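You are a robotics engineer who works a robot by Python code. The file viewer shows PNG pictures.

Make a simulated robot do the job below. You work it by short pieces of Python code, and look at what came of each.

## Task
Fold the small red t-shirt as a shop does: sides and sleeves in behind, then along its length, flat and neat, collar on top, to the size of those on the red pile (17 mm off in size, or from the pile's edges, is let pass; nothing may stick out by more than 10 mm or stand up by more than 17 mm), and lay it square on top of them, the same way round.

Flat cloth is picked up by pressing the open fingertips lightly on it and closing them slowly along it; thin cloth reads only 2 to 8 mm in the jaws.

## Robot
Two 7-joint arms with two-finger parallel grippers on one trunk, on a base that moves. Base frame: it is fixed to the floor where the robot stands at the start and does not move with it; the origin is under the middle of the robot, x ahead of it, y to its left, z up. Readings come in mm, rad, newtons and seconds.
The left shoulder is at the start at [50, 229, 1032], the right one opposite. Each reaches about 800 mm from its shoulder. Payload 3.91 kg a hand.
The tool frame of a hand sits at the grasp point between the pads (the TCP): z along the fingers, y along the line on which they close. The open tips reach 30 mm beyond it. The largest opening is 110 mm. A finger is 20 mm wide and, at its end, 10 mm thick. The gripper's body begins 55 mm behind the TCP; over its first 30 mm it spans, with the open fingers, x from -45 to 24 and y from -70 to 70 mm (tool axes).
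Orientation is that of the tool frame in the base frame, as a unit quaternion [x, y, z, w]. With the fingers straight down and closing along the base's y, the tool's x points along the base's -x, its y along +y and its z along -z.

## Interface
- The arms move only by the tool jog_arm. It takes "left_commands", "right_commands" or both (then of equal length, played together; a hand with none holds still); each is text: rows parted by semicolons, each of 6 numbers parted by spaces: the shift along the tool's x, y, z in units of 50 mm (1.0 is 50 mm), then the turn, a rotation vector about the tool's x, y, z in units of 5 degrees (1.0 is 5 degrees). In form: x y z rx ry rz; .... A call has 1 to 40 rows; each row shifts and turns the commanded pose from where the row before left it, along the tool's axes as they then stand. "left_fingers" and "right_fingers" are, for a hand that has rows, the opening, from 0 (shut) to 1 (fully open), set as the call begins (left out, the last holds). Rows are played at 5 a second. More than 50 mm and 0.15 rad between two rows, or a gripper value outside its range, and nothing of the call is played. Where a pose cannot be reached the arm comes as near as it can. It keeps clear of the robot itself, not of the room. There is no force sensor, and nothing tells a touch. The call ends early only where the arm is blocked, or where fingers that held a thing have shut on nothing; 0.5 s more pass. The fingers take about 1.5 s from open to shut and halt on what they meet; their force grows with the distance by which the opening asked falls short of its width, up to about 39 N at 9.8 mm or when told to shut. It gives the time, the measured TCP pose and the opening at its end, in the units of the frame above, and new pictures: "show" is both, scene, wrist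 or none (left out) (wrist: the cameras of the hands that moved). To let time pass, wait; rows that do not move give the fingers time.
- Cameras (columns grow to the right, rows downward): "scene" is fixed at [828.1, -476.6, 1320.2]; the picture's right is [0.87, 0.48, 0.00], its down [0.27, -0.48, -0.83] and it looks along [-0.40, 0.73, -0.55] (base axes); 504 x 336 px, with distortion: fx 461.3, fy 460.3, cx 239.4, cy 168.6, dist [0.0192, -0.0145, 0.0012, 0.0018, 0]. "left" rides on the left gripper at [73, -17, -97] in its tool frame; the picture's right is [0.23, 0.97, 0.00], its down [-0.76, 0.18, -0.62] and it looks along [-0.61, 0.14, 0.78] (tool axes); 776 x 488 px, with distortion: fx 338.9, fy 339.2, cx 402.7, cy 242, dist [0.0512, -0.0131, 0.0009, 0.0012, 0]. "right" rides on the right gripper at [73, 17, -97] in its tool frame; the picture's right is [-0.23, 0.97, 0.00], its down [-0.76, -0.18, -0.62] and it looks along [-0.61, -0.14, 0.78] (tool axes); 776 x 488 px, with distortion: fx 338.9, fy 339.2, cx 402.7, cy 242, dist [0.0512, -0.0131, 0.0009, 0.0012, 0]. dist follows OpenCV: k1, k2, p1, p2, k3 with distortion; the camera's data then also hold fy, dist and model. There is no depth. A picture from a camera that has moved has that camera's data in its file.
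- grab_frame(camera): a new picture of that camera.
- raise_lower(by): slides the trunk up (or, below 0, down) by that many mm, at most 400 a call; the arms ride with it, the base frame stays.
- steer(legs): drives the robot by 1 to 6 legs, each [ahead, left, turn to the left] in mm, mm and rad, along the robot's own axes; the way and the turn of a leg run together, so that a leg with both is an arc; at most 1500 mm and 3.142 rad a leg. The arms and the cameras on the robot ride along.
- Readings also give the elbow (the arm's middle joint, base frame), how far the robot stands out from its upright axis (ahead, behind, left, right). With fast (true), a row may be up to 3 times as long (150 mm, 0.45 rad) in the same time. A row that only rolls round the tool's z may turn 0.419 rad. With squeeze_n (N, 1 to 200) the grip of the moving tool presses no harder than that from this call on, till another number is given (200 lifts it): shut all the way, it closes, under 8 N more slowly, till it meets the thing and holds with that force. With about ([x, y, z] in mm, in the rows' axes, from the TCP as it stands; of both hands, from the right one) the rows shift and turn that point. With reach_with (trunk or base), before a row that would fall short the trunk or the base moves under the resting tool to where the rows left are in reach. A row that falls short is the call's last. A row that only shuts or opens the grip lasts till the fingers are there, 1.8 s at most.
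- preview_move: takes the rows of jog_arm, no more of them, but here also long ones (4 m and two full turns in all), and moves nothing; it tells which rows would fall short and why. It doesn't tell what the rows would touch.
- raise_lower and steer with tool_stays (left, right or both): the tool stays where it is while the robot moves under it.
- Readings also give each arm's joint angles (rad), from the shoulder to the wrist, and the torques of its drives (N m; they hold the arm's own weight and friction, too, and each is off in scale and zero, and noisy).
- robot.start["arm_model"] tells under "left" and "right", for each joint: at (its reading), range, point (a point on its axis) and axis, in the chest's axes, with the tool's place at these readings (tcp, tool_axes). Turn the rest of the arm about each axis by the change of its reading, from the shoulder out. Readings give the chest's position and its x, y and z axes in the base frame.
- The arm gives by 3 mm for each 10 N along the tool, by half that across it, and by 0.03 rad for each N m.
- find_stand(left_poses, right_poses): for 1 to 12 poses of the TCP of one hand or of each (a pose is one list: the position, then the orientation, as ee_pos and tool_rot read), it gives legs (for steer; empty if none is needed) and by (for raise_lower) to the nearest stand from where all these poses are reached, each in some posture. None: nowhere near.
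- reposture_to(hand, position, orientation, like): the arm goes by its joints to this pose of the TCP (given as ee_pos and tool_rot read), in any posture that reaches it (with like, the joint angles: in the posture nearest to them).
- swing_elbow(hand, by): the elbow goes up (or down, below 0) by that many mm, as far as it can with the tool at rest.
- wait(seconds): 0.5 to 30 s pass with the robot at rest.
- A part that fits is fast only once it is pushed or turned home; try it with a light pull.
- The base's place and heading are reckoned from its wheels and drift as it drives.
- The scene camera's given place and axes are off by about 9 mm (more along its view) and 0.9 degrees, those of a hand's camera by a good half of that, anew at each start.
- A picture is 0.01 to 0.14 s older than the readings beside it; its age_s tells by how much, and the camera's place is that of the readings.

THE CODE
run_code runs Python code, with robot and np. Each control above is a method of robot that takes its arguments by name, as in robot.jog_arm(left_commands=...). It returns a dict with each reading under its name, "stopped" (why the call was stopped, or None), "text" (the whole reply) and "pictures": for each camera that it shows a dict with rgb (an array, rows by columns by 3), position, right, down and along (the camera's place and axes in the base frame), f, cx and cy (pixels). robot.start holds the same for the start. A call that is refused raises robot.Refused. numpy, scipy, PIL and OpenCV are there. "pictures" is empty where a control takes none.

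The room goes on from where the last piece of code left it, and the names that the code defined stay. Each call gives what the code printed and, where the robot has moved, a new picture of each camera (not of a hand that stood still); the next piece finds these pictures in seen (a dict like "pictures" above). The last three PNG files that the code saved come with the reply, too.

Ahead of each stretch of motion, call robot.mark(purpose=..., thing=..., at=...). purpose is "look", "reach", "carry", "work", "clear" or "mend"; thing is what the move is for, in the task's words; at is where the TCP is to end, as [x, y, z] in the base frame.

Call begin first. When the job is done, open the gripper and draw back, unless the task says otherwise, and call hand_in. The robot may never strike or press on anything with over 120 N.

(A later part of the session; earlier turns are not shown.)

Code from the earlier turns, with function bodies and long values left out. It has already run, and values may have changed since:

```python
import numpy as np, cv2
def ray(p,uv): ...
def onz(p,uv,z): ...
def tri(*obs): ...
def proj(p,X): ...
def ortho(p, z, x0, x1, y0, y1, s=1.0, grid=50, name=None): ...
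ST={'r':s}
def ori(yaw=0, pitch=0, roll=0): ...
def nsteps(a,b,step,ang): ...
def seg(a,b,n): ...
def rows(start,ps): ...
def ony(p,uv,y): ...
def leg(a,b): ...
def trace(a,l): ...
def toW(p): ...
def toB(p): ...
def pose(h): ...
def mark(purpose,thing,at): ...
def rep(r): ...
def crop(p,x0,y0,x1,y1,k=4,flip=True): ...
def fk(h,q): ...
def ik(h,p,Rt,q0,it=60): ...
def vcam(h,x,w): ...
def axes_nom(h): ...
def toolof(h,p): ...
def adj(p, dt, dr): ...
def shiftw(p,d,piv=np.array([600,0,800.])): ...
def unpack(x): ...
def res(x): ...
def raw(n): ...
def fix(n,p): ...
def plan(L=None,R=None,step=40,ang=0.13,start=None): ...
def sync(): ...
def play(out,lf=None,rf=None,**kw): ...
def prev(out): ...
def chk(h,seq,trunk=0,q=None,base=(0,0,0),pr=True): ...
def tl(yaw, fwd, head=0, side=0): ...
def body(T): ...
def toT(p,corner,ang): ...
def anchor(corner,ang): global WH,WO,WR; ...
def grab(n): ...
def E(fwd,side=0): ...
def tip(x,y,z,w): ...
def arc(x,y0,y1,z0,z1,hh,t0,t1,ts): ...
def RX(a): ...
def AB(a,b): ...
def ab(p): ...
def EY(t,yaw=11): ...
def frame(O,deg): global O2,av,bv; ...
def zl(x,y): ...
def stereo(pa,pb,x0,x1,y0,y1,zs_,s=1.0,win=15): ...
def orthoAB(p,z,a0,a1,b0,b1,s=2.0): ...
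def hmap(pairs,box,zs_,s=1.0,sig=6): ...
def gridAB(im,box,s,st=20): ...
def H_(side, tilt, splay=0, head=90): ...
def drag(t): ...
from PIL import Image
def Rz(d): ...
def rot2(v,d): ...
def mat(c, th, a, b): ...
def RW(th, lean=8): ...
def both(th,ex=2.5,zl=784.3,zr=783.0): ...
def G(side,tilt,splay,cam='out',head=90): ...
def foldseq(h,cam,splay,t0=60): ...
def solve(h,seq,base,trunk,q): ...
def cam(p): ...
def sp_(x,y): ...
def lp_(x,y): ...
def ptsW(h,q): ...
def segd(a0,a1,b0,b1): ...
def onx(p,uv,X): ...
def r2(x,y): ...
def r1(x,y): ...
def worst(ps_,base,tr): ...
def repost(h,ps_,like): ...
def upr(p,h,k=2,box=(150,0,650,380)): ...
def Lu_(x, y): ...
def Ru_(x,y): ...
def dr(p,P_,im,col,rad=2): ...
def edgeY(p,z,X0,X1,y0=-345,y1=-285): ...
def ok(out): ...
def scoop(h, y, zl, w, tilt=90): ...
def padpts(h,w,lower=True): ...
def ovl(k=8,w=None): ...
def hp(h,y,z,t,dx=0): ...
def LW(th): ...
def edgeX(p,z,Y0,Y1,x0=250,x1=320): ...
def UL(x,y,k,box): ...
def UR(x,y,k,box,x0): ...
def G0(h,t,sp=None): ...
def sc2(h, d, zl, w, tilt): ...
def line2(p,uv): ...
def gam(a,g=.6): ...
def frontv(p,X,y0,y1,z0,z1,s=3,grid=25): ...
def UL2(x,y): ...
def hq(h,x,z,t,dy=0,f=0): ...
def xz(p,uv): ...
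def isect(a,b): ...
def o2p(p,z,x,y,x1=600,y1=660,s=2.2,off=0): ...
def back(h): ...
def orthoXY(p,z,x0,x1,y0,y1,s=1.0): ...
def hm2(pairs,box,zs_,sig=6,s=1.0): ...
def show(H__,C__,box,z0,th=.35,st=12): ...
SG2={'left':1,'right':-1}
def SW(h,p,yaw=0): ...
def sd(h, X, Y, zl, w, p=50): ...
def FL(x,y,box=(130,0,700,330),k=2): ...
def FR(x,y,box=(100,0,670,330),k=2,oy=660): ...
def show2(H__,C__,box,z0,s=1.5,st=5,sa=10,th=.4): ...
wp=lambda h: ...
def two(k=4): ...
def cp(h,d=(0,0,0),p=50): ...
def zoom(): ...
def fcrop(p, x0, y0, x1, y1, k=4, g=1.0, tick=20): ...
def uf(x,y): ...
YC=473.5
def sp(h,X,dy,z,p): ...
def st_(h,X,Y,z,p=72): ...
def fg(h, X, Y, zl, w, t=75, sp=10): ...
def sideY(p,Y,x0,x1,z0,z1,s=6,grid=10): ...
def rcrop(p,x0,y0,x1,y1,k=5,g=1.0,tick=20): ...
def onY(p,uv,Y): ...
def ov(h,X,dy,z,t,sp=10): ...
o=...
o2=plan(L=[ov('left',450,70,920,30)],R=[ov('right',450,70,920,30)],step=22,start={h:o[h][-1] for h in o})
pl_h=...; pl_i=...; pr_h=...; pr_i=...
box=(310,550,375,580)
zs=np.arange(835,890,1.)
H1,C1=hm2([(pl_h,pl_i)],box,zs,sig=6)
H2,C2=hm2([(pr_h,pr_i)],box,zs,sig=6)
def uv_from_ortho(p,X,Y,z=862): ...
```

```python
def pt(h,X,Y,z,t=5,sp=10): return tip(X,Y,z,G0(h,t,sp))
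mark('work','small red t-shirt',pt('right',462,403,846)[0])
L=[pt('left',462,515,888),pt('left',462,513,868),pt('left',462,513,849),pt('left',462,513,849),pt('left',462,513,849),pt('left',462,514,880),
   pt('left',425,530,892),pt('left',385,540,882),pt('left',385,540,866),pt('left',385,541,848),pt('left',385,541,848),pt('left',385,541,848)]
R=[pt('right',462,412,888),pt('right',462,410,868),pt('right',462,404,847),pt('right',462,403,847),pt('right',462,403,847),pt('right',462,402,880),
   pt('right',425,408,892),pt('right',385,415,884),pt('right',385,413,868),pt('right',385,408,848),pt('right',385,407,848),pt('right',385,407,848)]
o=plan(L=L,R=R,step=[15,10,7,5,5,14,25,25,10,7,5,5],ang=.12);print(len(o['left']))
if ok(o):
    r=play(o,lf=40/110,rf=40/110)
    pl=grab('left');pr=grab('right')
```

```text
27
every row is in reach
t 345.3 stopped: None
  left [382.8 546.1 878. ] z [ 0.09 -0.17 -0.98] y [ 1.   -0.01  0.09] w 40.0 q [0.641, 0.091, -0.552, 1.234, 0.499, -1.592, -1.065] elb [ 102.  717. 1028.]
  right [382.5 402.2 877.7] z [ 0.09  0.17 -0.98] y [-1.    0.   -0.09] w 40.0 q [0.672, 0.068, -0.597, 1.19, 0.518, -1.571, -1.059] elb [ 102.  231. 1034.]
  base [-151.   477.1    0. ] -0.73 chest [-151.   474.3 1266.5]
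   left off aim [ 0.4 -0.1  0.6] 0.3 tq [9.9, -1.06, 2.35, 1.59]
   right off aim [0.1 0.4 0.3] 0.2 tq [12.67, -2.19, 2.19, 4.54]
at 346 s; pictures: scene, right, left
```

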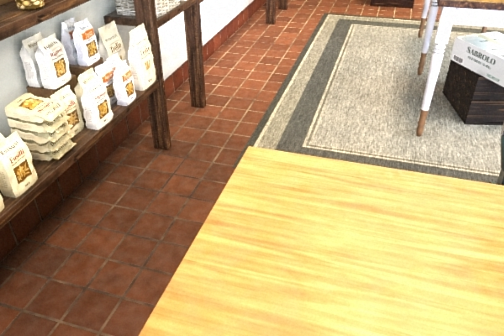

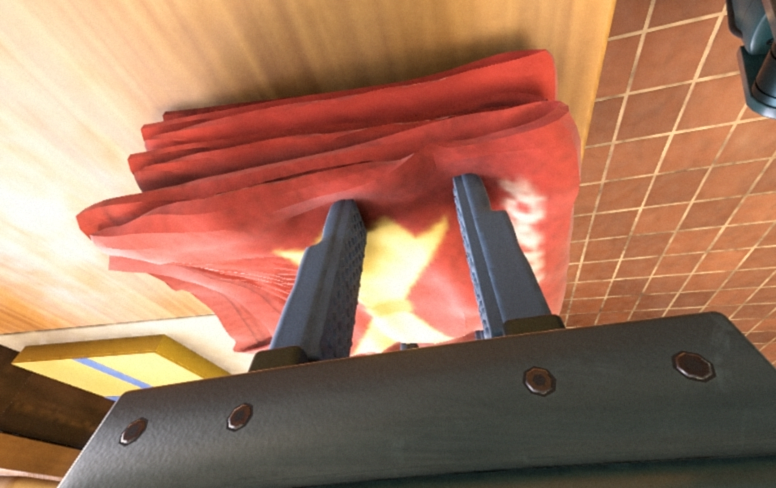

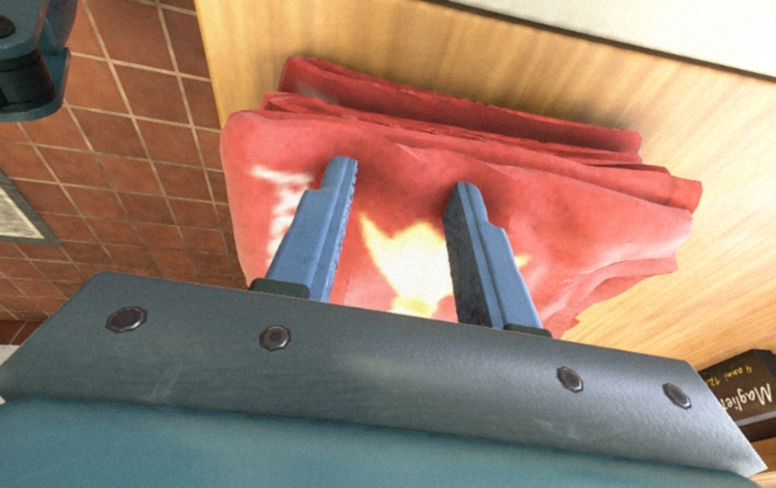

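```python
mark('clear','small red t-shirt',pt('right',400,390,925)[0])
o=plan(L=[pt('left',385,542,868),pt('left',375,556,915,8)],R=[pt('right',385,406,868),pt('right',375,391,915,8)],step=[8,16])
o2=plan(L=[pt('left',470,556,925,10)],R=[pt('right',470,391,925,10)],step=22,start={h:o[h][-1] for h in o})
if ok({h:o[h]+o2[h] for h in o}):
    r=play(o)
    pl_j,pr_j=grab('left'),grab('right')
    mark('look','small red t-shirt',pt('right',470,391,925,10)[0])
    r=play(o2)
    pl=grab('left');pr=grab('right');pl_k,pr_k=pl,pr
    Image.fromarray(np.vstack([np.hstack([gam(ortho(a,862,290,570,360,590,3,25),1.3),ortho(b,862,290,570,360,590,3,25)]) for a,b in((pl_j,pr_j),(pl_k,pr_k))])).save('a.png')
    H1,C1=hm2([(pl_j,pl_k)],box,zs,sig=6);show(H1,C1,box,835,.4)
    H2,C2=hm2([(pr_j,pr_k)],box,zs,sig=6);show(H2,C2,box,835,.4)
    print(pl_j['position'].round(),pl_k['position'].round(),pr_j['position'].round(),pr_k['position'].round())
```

```text
every row is in reach
t 348.1 stopped: None
  left [371.3 561.7 944.2] z [ 0.14 -0.17 -0.97] y [ 0.99 -0.    0.14] w 40.0 q [0.634, 0.157, -0.518, 1.496, 0.527, -1.758, -1.004] elb [ 100.  738. 1029.]
  right [371.3 385.4 943.8] z [ 0.13  0.17 -0.98] y [-0.99  0.   -0.13] w 40.0 q [0.67, 0.138, -0.562, 1.447, 0.552, -1.742, -1.0] elb [ 100.  209. 1035.]
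  base [-151.   477.1    0. ] -0.73 chest [-151.   474.5 1266.5]
   left off aim [ 0.4  0.5 -0.1] 0.3 tq [10.35, -1.51, 2.13, 1.64]
   right off aim [ 0.4 -0.4 -0.5] 0.4 tq [12.65, -1.95, 3.03, 4.32]
t 349.6 stopped: None
  left [465.9 560.7 954.5] z [ 0.16 -0.17 -0.97] y [ 0.99 -0.01  0.17] w 40.0 q [0.915, 0.047, -0.501, 0.974, 0.524, -1.574, -1.175] elb [ 160.  703. 1090.]
  right [465.3 386.4 954.4] z [ 0.17  0.17 -0.97] y [-0.99 -0.   -0.17] w 40.0 q [0.948, 0.024, -0.557, 0.923, 0.559, -1.541, -1.169] elb [ 158.  243. 1099.]
  base [-151.   477.1    0. ] -0.73 chest [-150.8  474.3 1266. ]
   left off aim [ 1.  -0.5  0.4] 0.5 tq [11.97, -0.69, 2.46, 1.85]
   right off aim [0.5 0.6 0.3] 0.3 tq [14.55, -1.07, 2.73, 5.14]
     580 568 556 544 532 520 508 496 484 472 460 448 436 424 412 400 388 376
 550  14  13  25  25  41  15  15   .   .  16  50  50  10   9  53  31   .   .
 538  31  18  53  25  22  19  16   .   .   .  17  14  29  24  22   .   .   .
 526   3   4  13  16  21  18  14   .   .  14  13  16  15  26   .   .   .   .
 514  10  10  10   0  21  19  18  43  42  42  14   .  41  37   .   .   .  29
 502   .   .  18   4  23  22  23  40  40  42  14   .   .   4   .   .  41  32
 490   0   .  28  28  25  24  27  32   .   .   .   .  11   9   .   .   .  42
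 478   8  41  27  29  29  27  31  33   .   .  42  40  16  16   .   .   .   .
 466  48  46  26  33  30  29  33  31   .   .   .   .   .   .   .   .   .  38
 454  51  30  26  27  26  27   .   .   .   .   .   .   .  47   .  41   .  22
 442  15   6   1  26  25   .   .   .   0   .   .   .   .   .   .   .  16  15
 430   8   1   1  27  25   .   .  54   0  26   .   .   .   .   .   .   .  30
 418   4   1  34  30  27  23  15   6  27  29   .   .   .   .   .   .   .   .
 406   3   0   0  30  30  28  23  28  27  29  27   .   .   .   .   .   .   .
 394   8   3   1  27  27  28  31  30  28  28  27  28  30  26  23   .   .  46
 382  15   3  26  28  28  29  31  30  28  27  27  29  30  29  29  22   .   .
 370  44   4  22  28  27  29  30  30  32  31  29  31  30  29  27  21  13  12
 358   .   .  21  24  54  53   .   .  52  53  32  30  42  38  28  24  17  13
 346   .   .   4  24  24   .  23   .   .   .  32  32   .   .   .   .   .   .
 334  51   .  18  27  26  26  24   .  50  49  46   .   .   8   .   .   .  15
 322  54   .   .  29  38  37  43  38   .  29   .   .   .   .   .   .   .  14
     580 568 556 544 532 520 508 496 484 472 460 448 436 424 412 400 388 376
 550   .   .  20  20  13  54  54   .   .   .   .  42   9  23  48  21  31  40
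 538   .  37  21  22  15  16  18   .   .   .   .  12  14  14  20  20  20   9
 526   .   .  23  26  28  17  17  16  14   9   9  10  14  15  17  20  19  16
 514  23  35   8  36   .  20  25  14  14  11  10  12  15  16  16  22  17  19
 502   .  40   .   .   .   .  12  13  14  13  36  12  16  19  17  18  26  26
 490   .   .   .   .   .   .  14  13  44  52   .  21  19  20  19  20   0   4
 478   .   .   .   .   .   .   .   .   .   .  28  27  21  21  19  23   5   7
 466   9  13   .  21  25   .   .   .   .   .   .  24  22  18  21  27   7  15
 454  54  43  49  53  27   .   .   .   .   .   .   .   .  22  23  28   6  25
 442  48   .   .   .   .   .   .   .   2   0   0   .   .  22  23  28   3  16
 430   .   .  16   .   .   .   .   .   .   .   0   0   9  22  26  26   8  24
 418   .   .   .   .   .   .   .   .   .  25  25   7  15  23  25  27   8  22
 406   .   .   .  17  22  27  32  23  24  25  26  27  20  25  25  25   7  37
 394  11  16  23  28  27  28  25  25  24  25  27  28  29  28  28  26  24  14
 382  12  18  14  21  27  25  26  25  24  25  27  29  31  30  31  31  27   8
 370  12  18  43  44  45  47  49  53  27  30  33  30  31  30  30   .   0   0
 358  42  37  38  40  40  44   8  10   .   .   .   .   .  28  23  23   0   0
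 346  35  36  38  39  40   .  28   .  53   .   .  25  26  24  23  22  18  15
 334  35  34  37  39  40   .   .   .   .  52   .  24  24  24  23  22  50  50
 322  35   .   .   .   .   .   .   .  43  46  44  23  24  28   .   0   0  49
[ 343.  648. 1021.] [ 436.  647. 1031.] [ 345.  297. 1018.] [ 437.  298. 1028.]
at 350 s; pictures: scene, right, left, a.png
```

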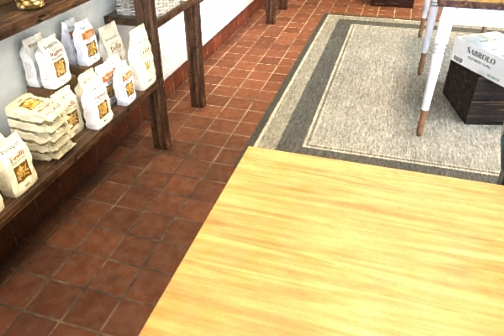

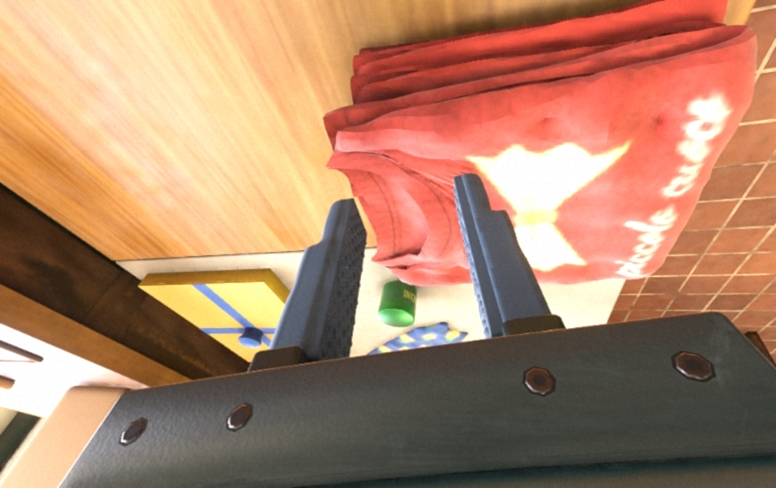

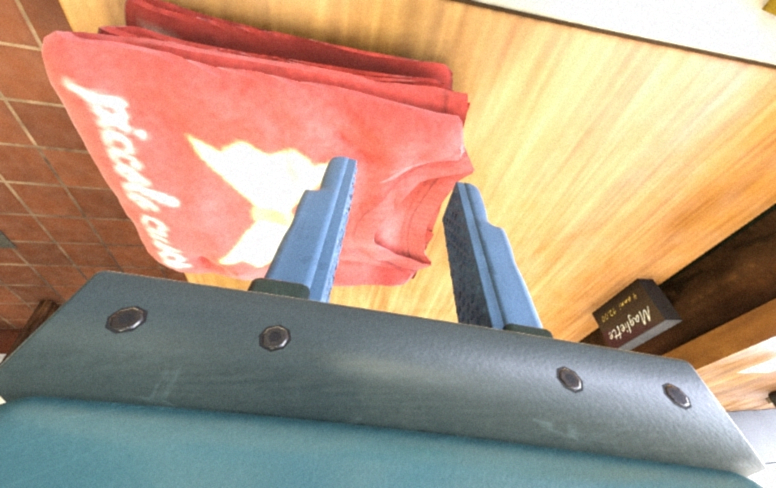

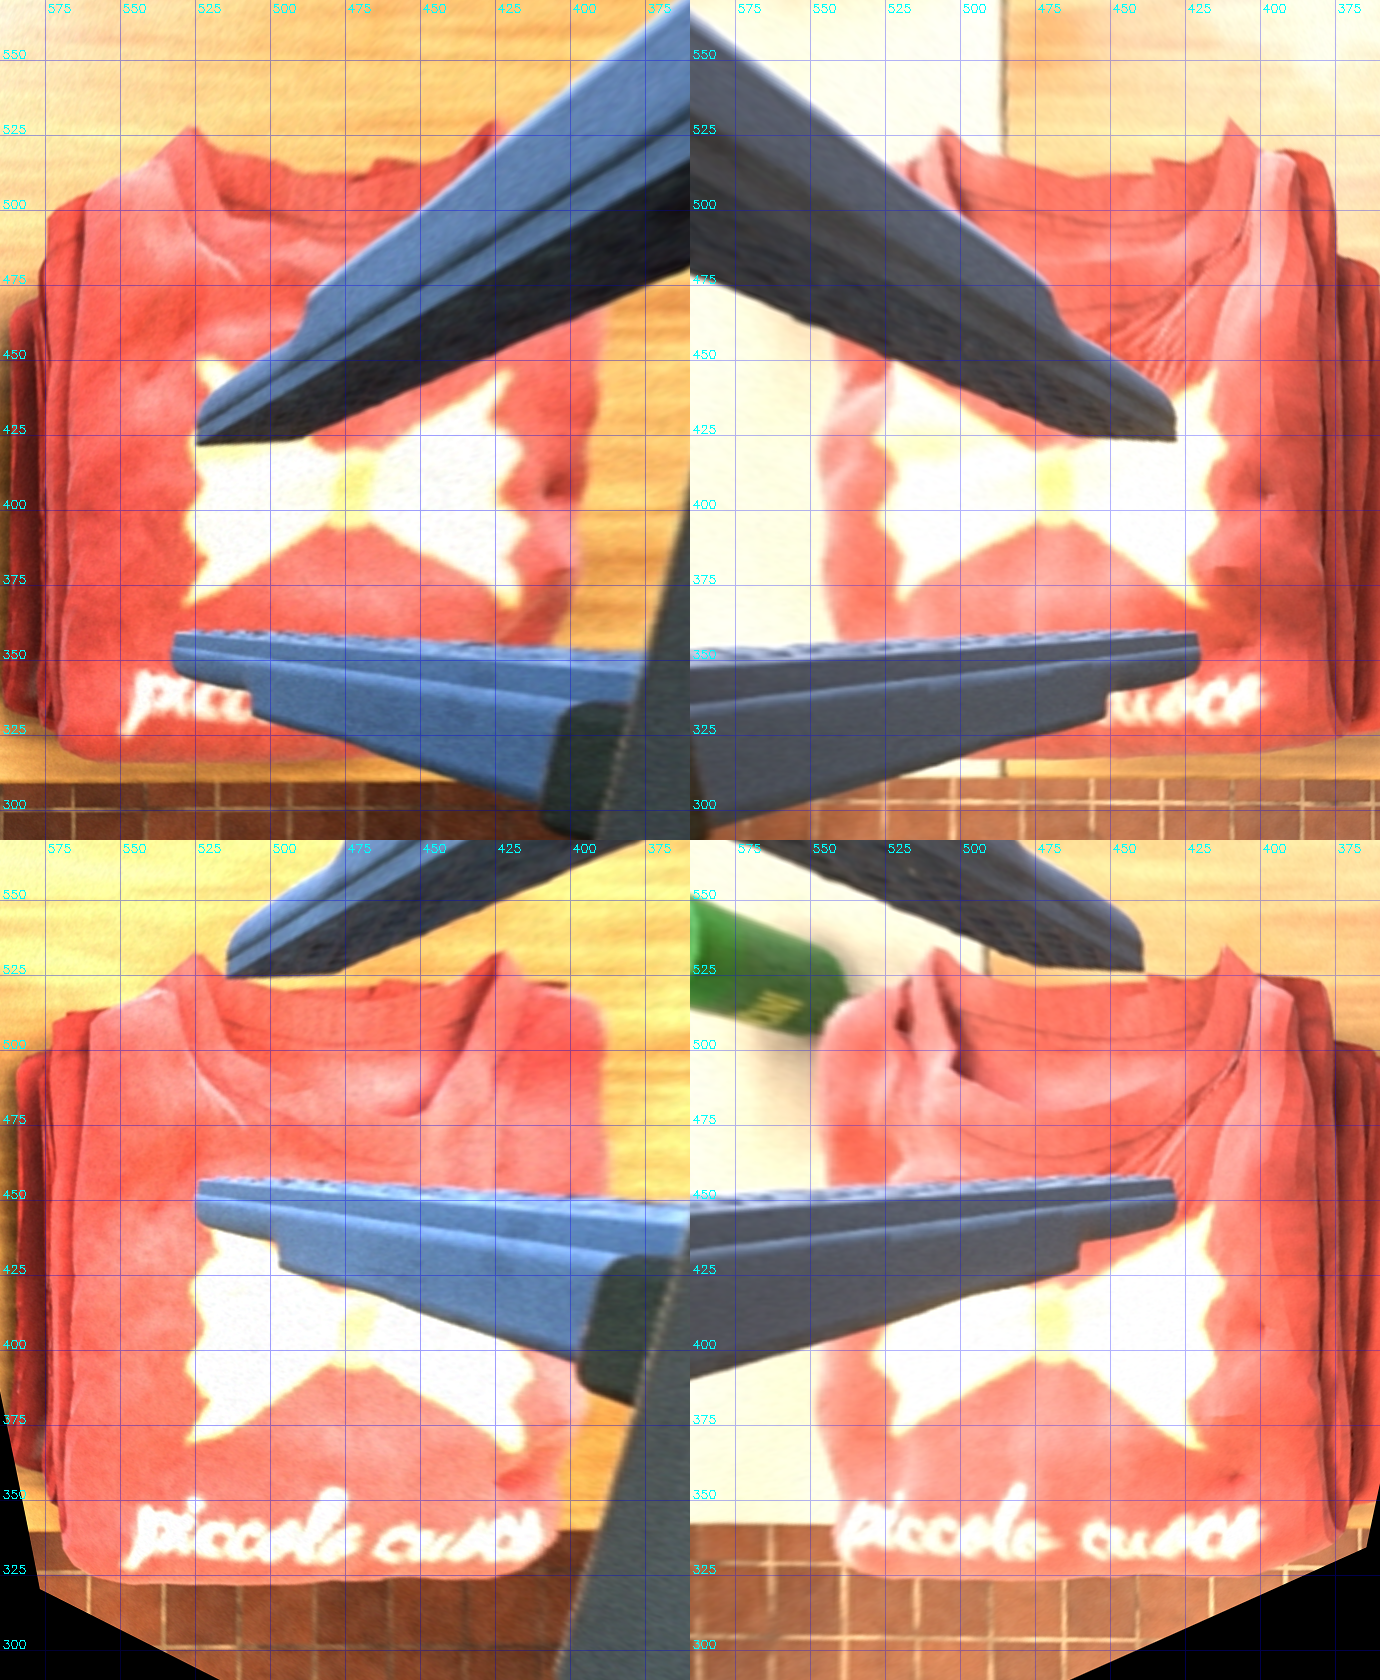

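```python
Image.fromarray(np.vstack([rcrop(pl_k,300,60,500,300,4,1.6),rcrop(pr_k,300,60,500,300,4,1.3)])).save('a.png')
H3,C3=hm2([(pl_k,pr_k)],box,zs,sig=5);show(H3,C3,box,835,.4)
u=uv_from_ortho
print('L tip',tri((pl_k,u(pl_k,532.5,525)),(pr_k,u(pr_k,534,507.5)),(pl_j,u(pl_j,528,526)),(pr_j,u(pr_j,527.5,506))))
print('R tip',tri((pl_k,u(pl_k,533,422.5)),(pr_k,u(pr_k,534.5,411.5)),(pl_j,u(pl_j,530,425)),(pr_j,u(pr_j,531,410))))
print('L sh',tri((pl_k,u(pl_k,509.5,559)),(pl_j,u(pl_j,505,561))))
print('L hem',tri((pl_k,u(pl_k,509,572.5)),(pl_j,u(pl_j,499,574))))
print('R sh',tri((pr_k,u(pr_k,520,389.5)),(pr_j,u(pr_j,516,388.5))))
print('R hem',tri((pr_k,u(pr_k,522,378.5)),(pr_j,u(pr_j,516,377.5))))
print('notch',tri((pl_k,u(pl_k,523,464)),(pr_k,u(pr_k,525,437.5)),(pl_j,u(pl_j,517.5,465)),(pr_j,u(pr_j,517.5,436))))
```

```text
580 568 556 544 532 520 508 496 484 472 460 448 436 424 412 400 388 376
 550  23   0  30  30  29  34   .   .   .  17  51   .   .  48   4   0  29  28
 538  26   4   7  40  18  18  17   .  52  18  10   .  10  19  20  18  13  37
 526  42   6  10  17  36  14   .   .  12  24  17  14  12  35  14  13  16  16
 514   .  21  50  51  22  14  21  10  10  36  24  27  21  20  12  12  46  19
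 502   6   3   2   9  12  24  14  12  11  29  27  19  13  22  31  34  50  49
 490   7   4   4   0   .  16  13  12  28  26  23  22  12   6  54  34  49  48
 478   6  27   5  43  24  15  13  31  27  27  23  38   .  24   2  13  47  47
 466   6  15  21   .  32  27  46  19  30  30   .   .   .  25  26  39  47  47
 454   .   .   .   .  47   .   .  53   6   .   .   .   .   .   .  48  48  43
 442   .   .   .   .  50   .   .   .  11   0   .   .  45   .   .  50   .  40
 430   .   .   .   .  31   .   .   .  54  42   .   .   .   .   .   .  42  38
 418  27  44   .   .  13   .   .   .  33  11   .   .   .   .  38  36  22  17
 406   .   .   .  42  12  52  51  48  27  20  22  42  41   .   .  41  21  16
 394  54   .  40  28  27  26  28  28  27  19  25  25  27  29  14  11   .  32
 382   9  42  42   3  27  27  29  29  27  17  25  26  28  30   .   8  20   3
 370   9   .   .   3  25  37  29  29  28  35  12  48  29  29  29  27  26   1
 358  47   .  17  23  25  14   .  28  28  21  36  22  23  27  26  27  24   2
 346  24   9   0  22  24   4  22  28  28  29  27  26  26  29  28  21  22  23
 334   .   .   .  25  20  21   4  26  42  51  45  26  26  24  24  24  25   2
 322   6   7  12  39   .  16   9  15  16  30  24  32  40   5   .  34   7   3
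L tip (array([538.5, 518.6, 852.8]), [0.8, 0.7, 0.4, 0.2])
R tip (array([537.6, 414.9, 855.9]), [1.2, 0.7, 1.0, 0.8])
L sh (array([512.4, 556.3, 855.1]), [0.8, 0.8])
L hem (array([516.6, 565.2, 844.3]), [0.5, 0.5])
R sh (array([523.1, 392.6, 855.7]), [0.3, 0.3])
R hem (array([527.1, 383. , 852. ]), [0.3, 0.3])
notch (array([531.9, 448.6, 848.2]), [1.6, 0.4, 0.9, 0.8])
at 350 s; pictures: a.png
```

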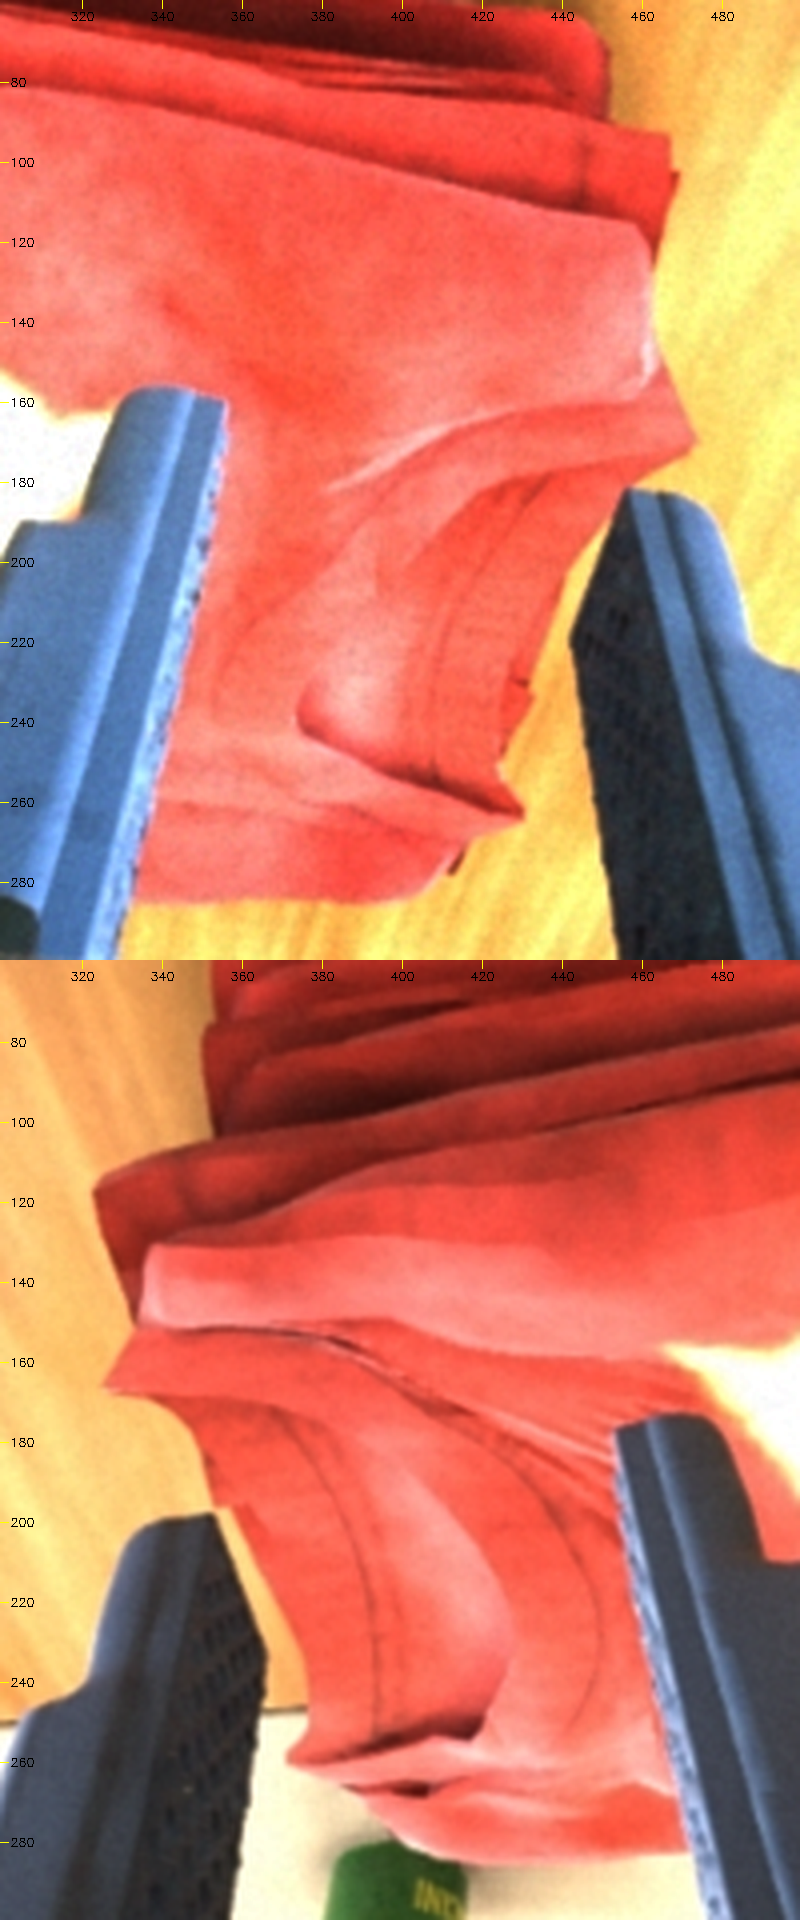

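```python
mark('work','small red t-shirt',pt('left',513,569,838,20,3)[0])
L=[pt('left',508,586,880,20,3),pt('left',513,586,845,20,3),pt('left',513,581,838,20,3),pt('left',513,569,838,20,3),pt('left',513,569,838,20,3)]
R=[pt('right',510,362,884,20,3),pt('right',517,362,850,20,3),pt('right',517,367,842,20,3),pt('right',517,380,842,20,3),pt('right',517,380,842,20,3)]
o=plan(L=L,R=R,step=[18,14,7,3.5,3],ang=.1);print(len(o['left']))
if ok(o):
    r=play(o,lf=0,rf=0)
    pl=grab('left');pr=grab('right')
    Image.fromarray(np.vstack([rcrop(pl,230,60,560,260,4,1.3),rcrop(pr,240,60,570,260,4,1.0)])).save('a.png')
```

```text
14
every row is in reach
t 352.6 stopped: None
  left [503.5 570.1 866.6] z [ 0.34 -0.05 -0.94] y [ 0.94 -0.    0.34] w 0.0 q [0.916, -0.023, -0.588, 0.634, 0.361, -1.131, -1.187] elb [ 159.  680. 1091.]
  right [506.7 377.8 869.1] z [ 0.34  0.05 -0.94] y [-0.94  0.   -0.34] w 0.0 q [0.993, -0.084, -0.635, 0.485, 0.41, -1.073, -1.21] elb [ 163.  278. 1111.]
  base [-151.   477.1    0. ] -0.73 chest [-150.8  474.3 1266. ]
   left off aim [ 0.8 -0.5  0.4] 0.1 tq [12.05, -1.21, 1.66, 1.81]
   right off aim [-0.1 -0.6 -1.1] 0.1 tq [15.86, -2.66, 1.52, 4.67]
at 353 s; pictures: scene, right, left, a.png
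```

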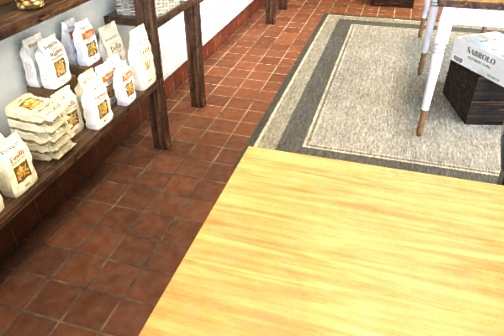

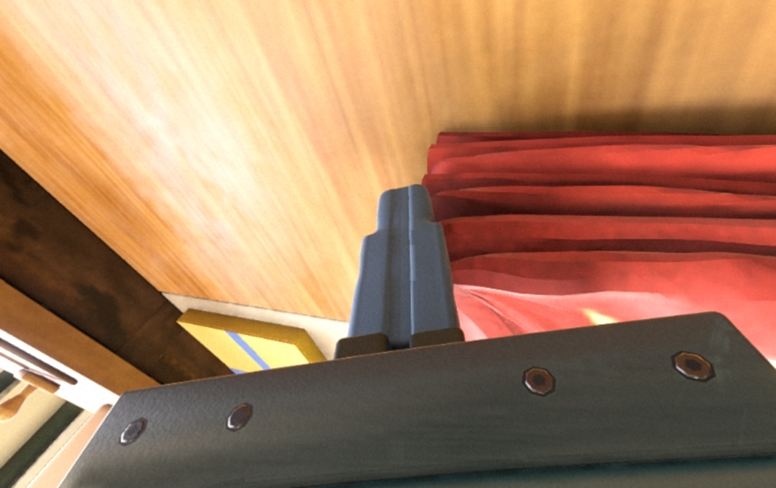

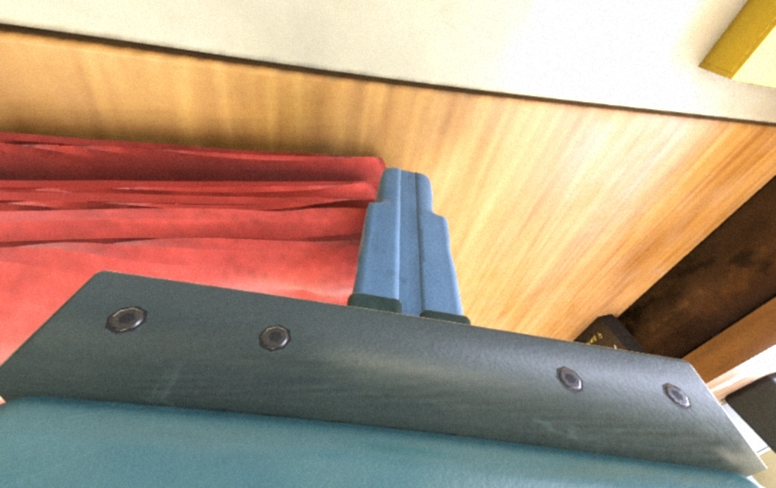

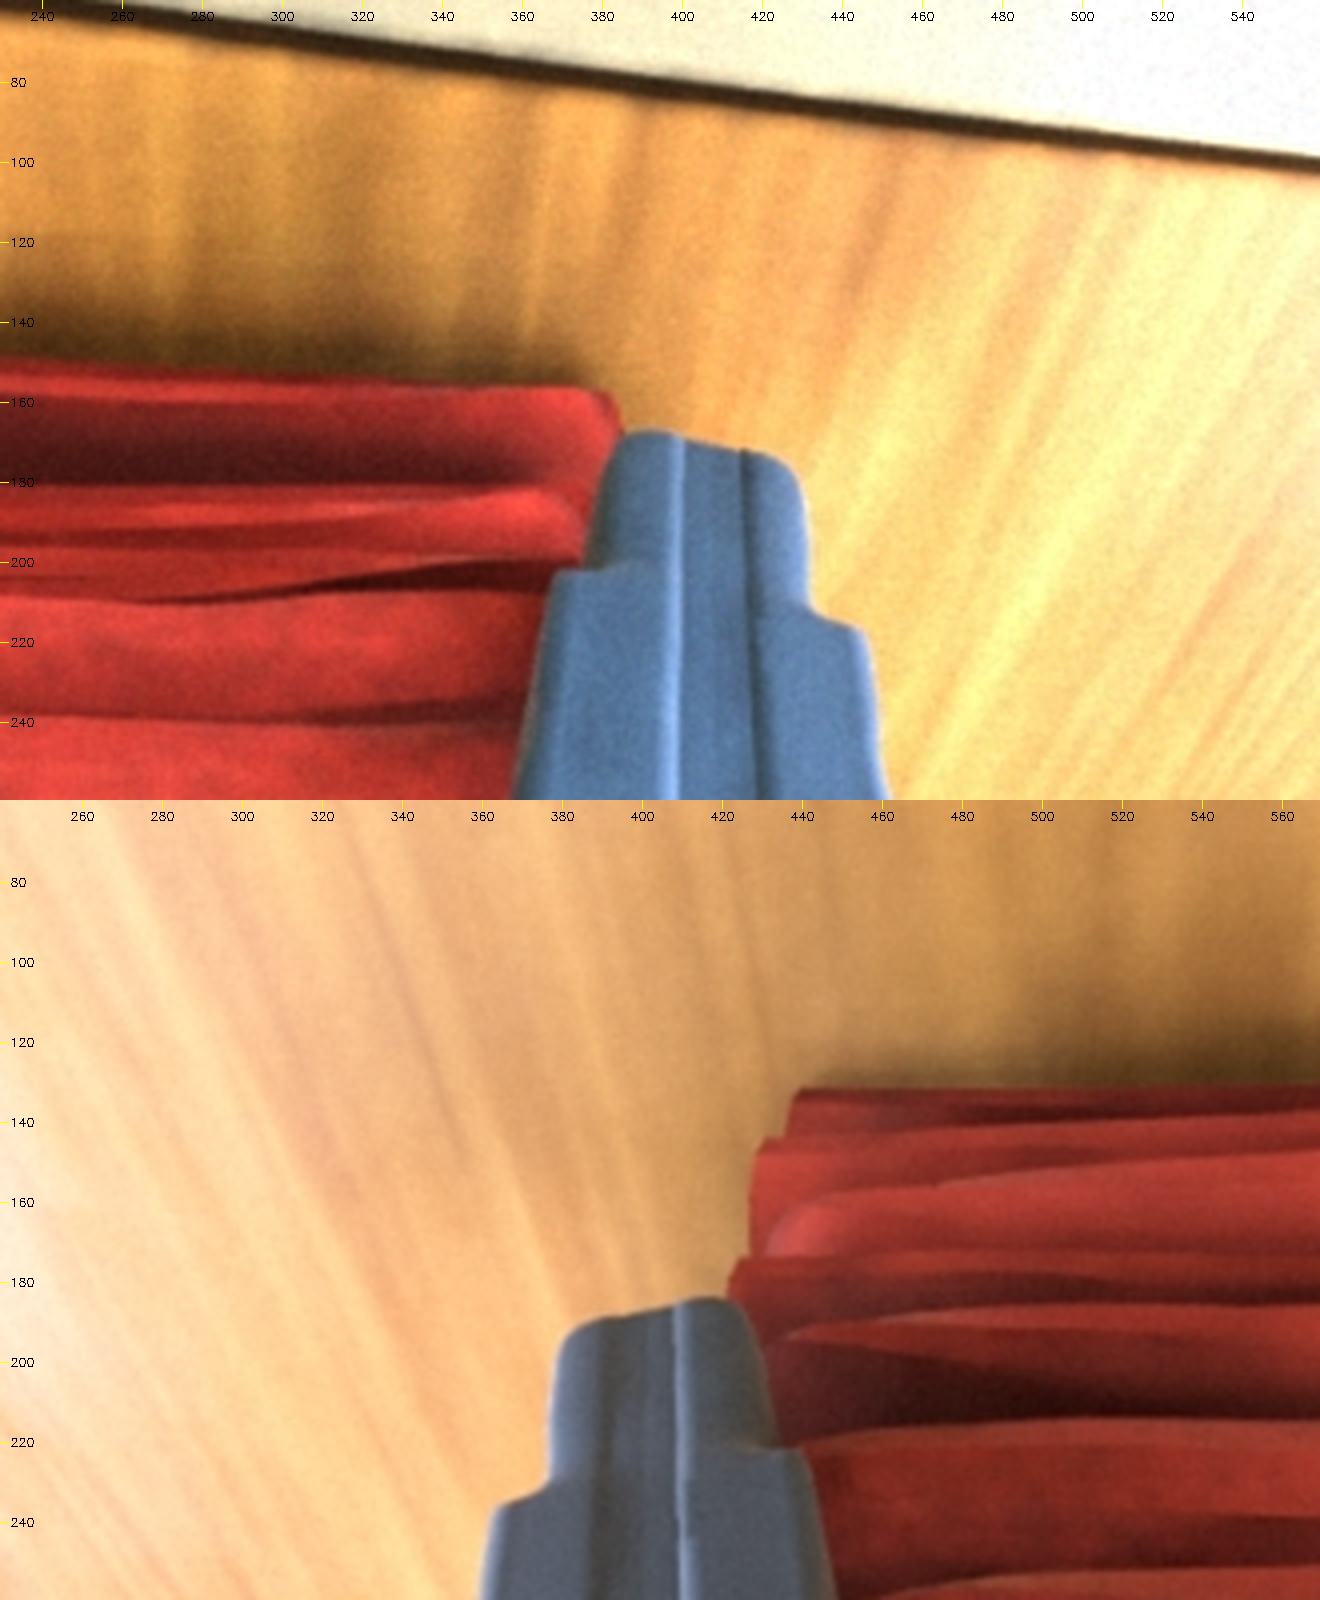

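```python
mark('clear','small red t-shirt',pt('left',500,560,935,16,3)[0])
o=plan(L=[pt('left',513,580,840,20,3),pt('left',512,584,872,20,3)],R=[pt('right',517,369,844,20,3),pt('right',515,365,874,20,3)],step=[6,16])
o2=plan(L=[pt('left',500,560,935,16,3)],R=[pt('right',500,388,935,16,3)],step=20,start={h:o[h][-1] for h in o})
oo={h:o[h]+o2[h] for h in o}
if ok(oo):
    r=play(oo,lf=70/110,rf=70/110) if False else play(o)
    r=play(o2,lf=1,rf=1)
    pl=grab('left');pr=grab('right');pl_m,pr_m=pl,pr
    Image.fromarray(np.hstack([gam(ortho(pl,853,400,570,360,590,4,10),1.4),gam(ortho(pr,853,400,570,360,590,4,10),1.1)])).save('a.png')
    print(pl['position'].round(),pr['position'].round())
```

```text
every row is in reach
t 354.1 stopped: None
  left [502.3 585.4 899.7] z [ 0.34 -0.05 -0.94] y [ 0.94 -0.    0.34] w 0.0 q [0.895, 0.044, -0.572, 0.813, 0.377, -1.262, -1.182] elb [ 155.  701. 1085.]
  right [504.5 362.7 901.3] z [ 0.34  0.05 -0.94] y [-0.94  0.   -0.34] w 0.0 q [0.953, -0.002, -0.625, 0.71, 0.415, -1.222, -1.189] elb [ 158.  253. 1100.]
  base [-151.   477.1    0. ] -0.73 chest [-150.8  474.3 1266. ]
   left off aim [ 0.5 -0.1 -0.5] 0.1 tq [12.07, -0.6, 1.9, 2.21]
   right off aim [-0.3 -0.7 -0.9] 0.1 tq [15.4, -2.1, 2.35, 4.81]
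t 355.5 stopped: None
  left [492.4 560.5 963.8] z [ 0.28 -0.05 -0.96] y [ 0.96 -0.    0.28] w 102.4 q [0.969, 0.016, -0.564, 0.909, 0.4, -1.496, -1.133] elb [ 168.  692. 1104.]
  right [492.1 386.6 963.3] z [ 0.28  0.05 -0.96] y [-0.96  0.   -0.28] w 106.1 q [1.007, -0.017, -0.616, 0.841, 0.433, -1.463, -1.129] elb [ 166.  257. 1114.]
  base [-151.   477.1    0. ] -0.73 chest [-150.7  474.3 1266. ]
   left off aim [ 0.6 -1.1  0. ] 0.1 tq [12.34, -1.06, 2.26, 1.97]
   right off aim [ 0.4  0.2 -0.5] 0.3 tq [15.14, -2.35, 1.97, 4.91]
[ 451.  636. 1046.] [ 452.  309. 1044.]
at 356 s; pictures: scene, right, left, a.png
```

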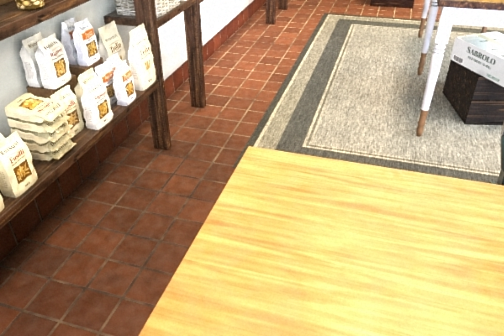

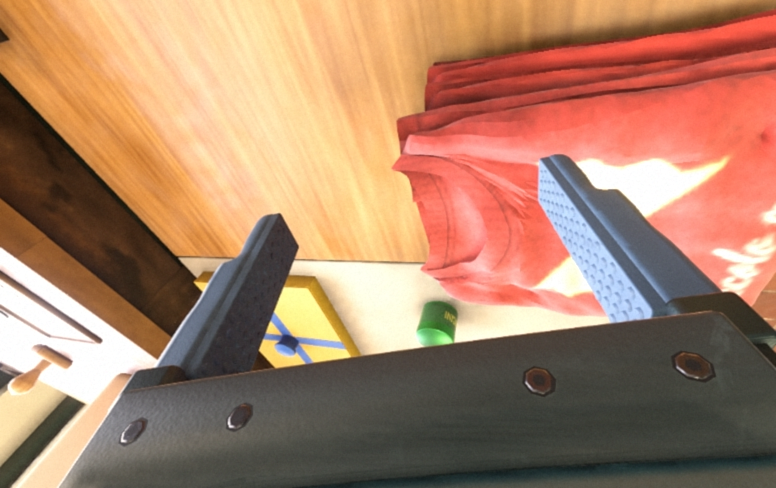

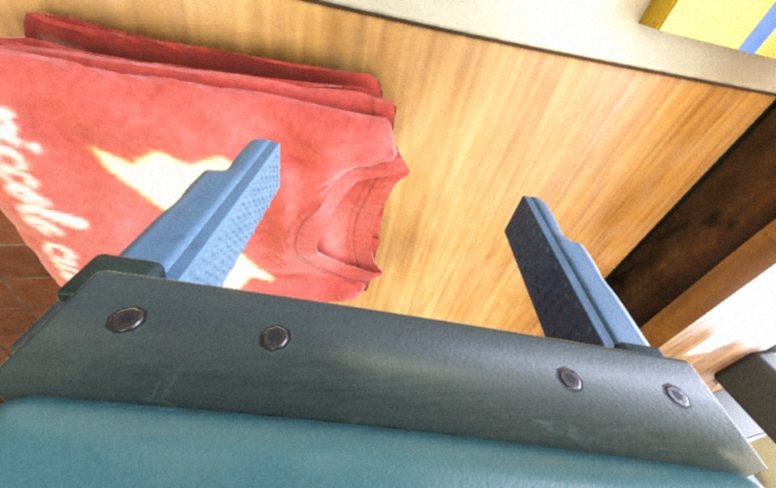

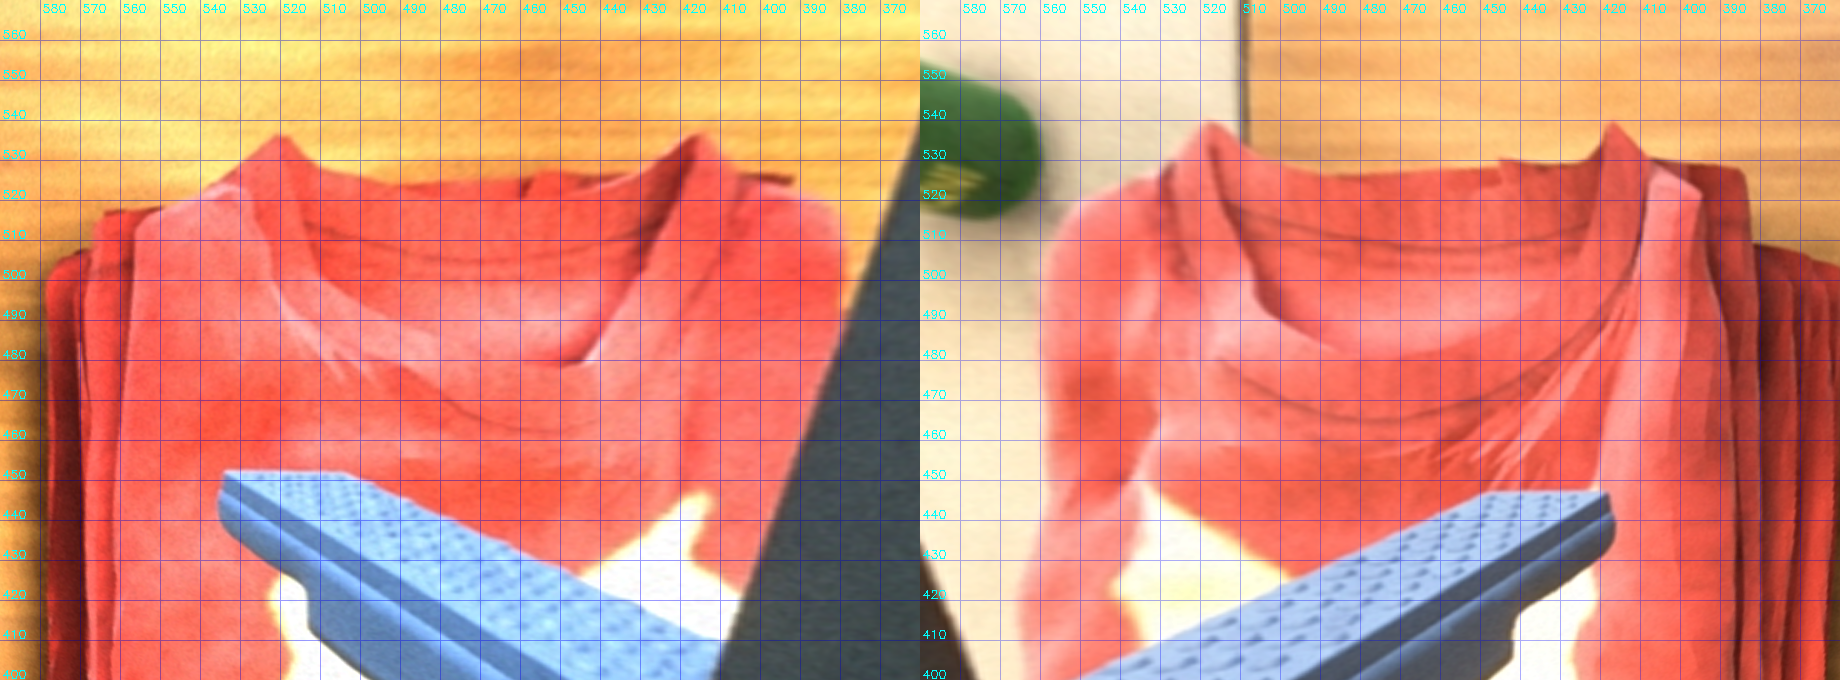

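```python
Image.fromarray(np.vstack([np.hstack([rcrop(pl,340,70,430,190,8,1.5,10),rcrop(pr,370,90,460,210,8,1.2,10)]),np.hstack([rcrop(pl,310,240,400,320,8,1.5,10),rcrop(pr,400,250,490,330,8,1.2,10)])])).save('a.png')
```

```text
at 356 s; pictures: a.png
```

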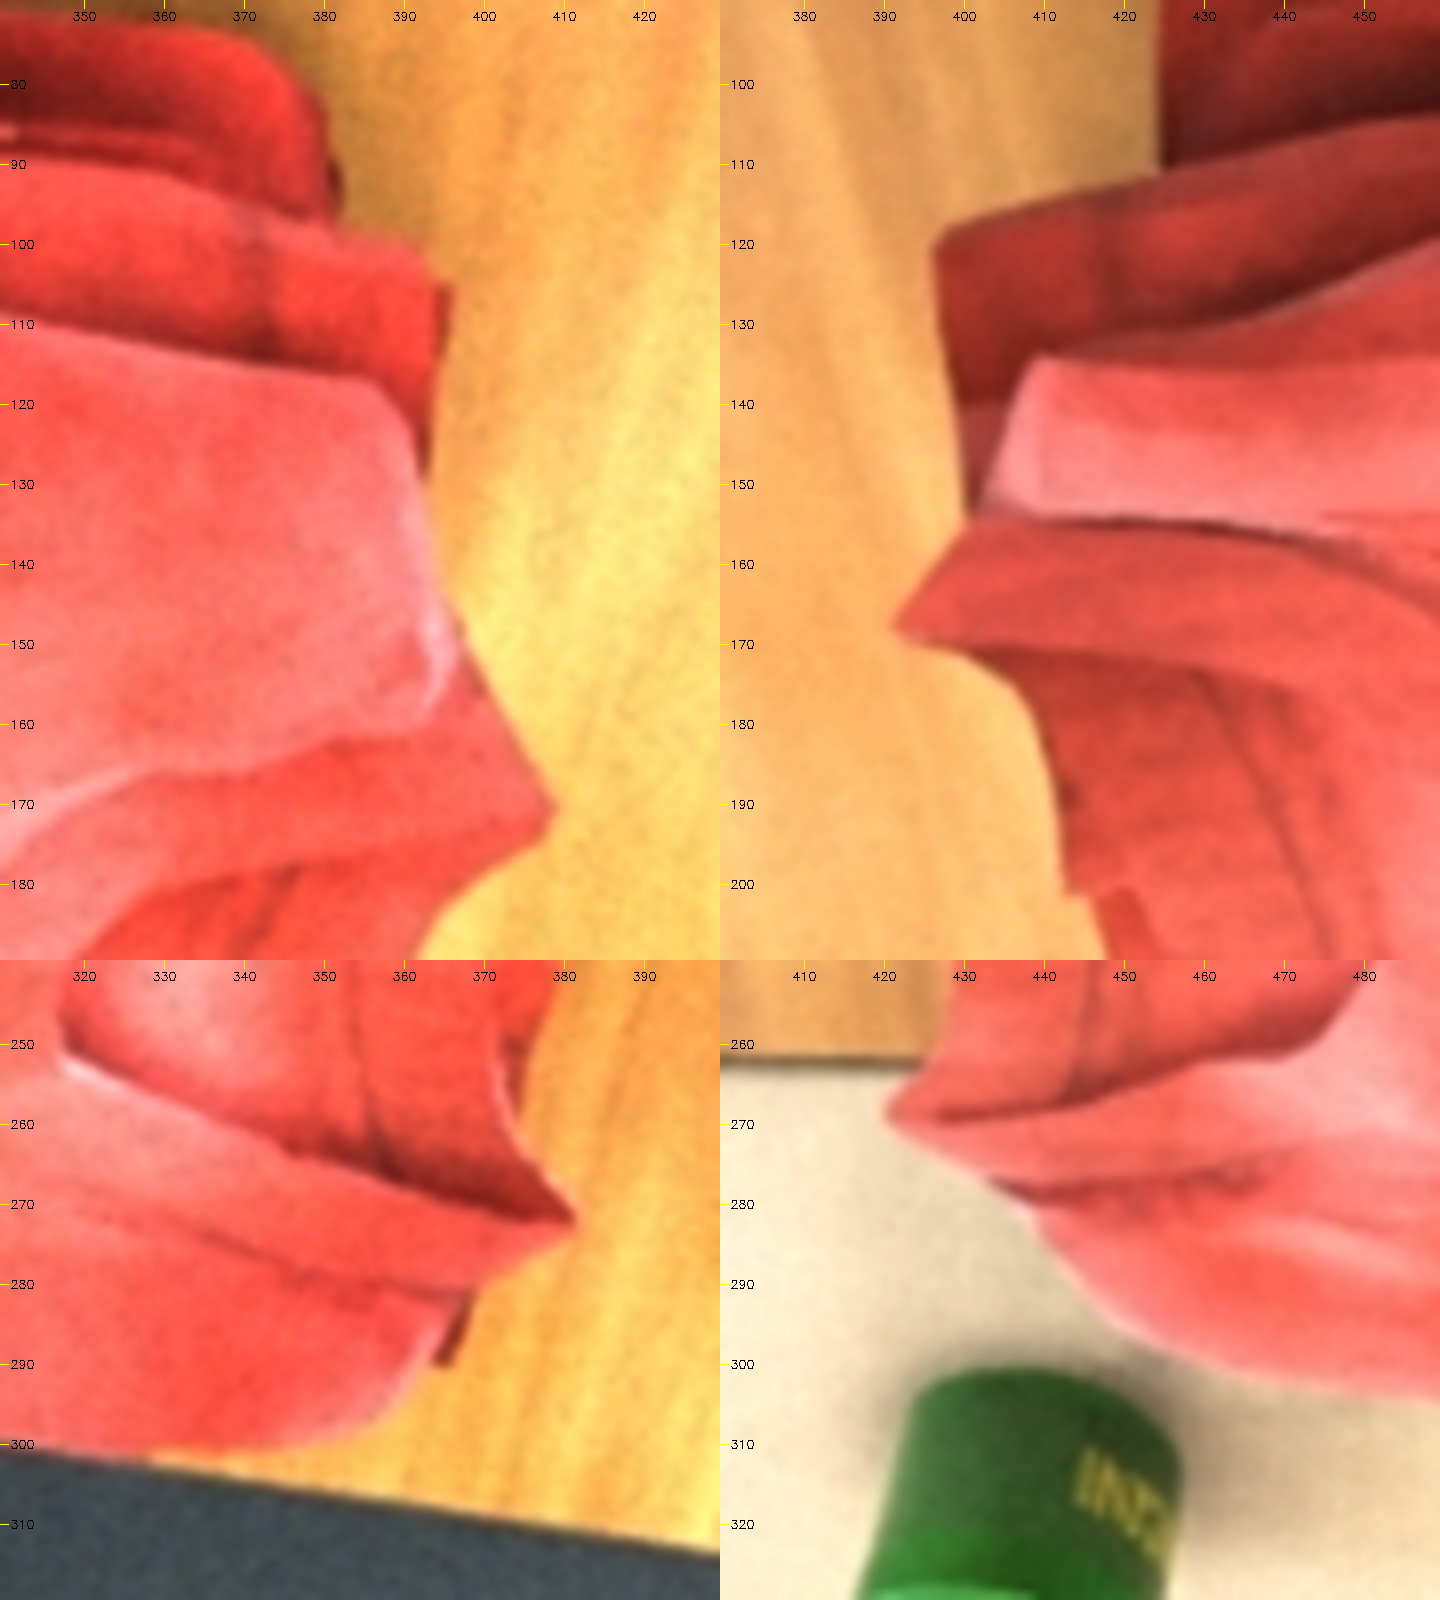

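```python
print('R hem',tri((pl,(365.5,290)),(pr,(397,119))))
print('R sh',tri((pl,(357,297)),(pr,(409,134))))
print('L sh',tri((pl,(388,119)),(pr,(452,297))))
print('R tip',tri((pl,(381.5,273)),(pr,(391.5,168))))
print('L tip',tri((pl,(409,171)),(pr,(420.5,268.5))))
for z in(842,845): print('L hem',onz(pl,(392,101),z).round(1))
```

```text
R hem (array([528.1, 386.2, 848.3]), [0.7, 0.7])
R sh (array([517.8, 391.3, 859.9]), [1.3, 1.3])
L sh (array([516. , 554.5, 851.3]), [1.3, 1.3])
R tip (array([537.5, 416. , 854.3]), [1.2, 1.2])
L tip (array([539. , 518.8, 850.2]), [1.2, 1.2])
L hem [517.9 562.2 842. ]
L hem [517.  563.3 845. ]
at 356 s; pictures: none, as the robot has not moved
```

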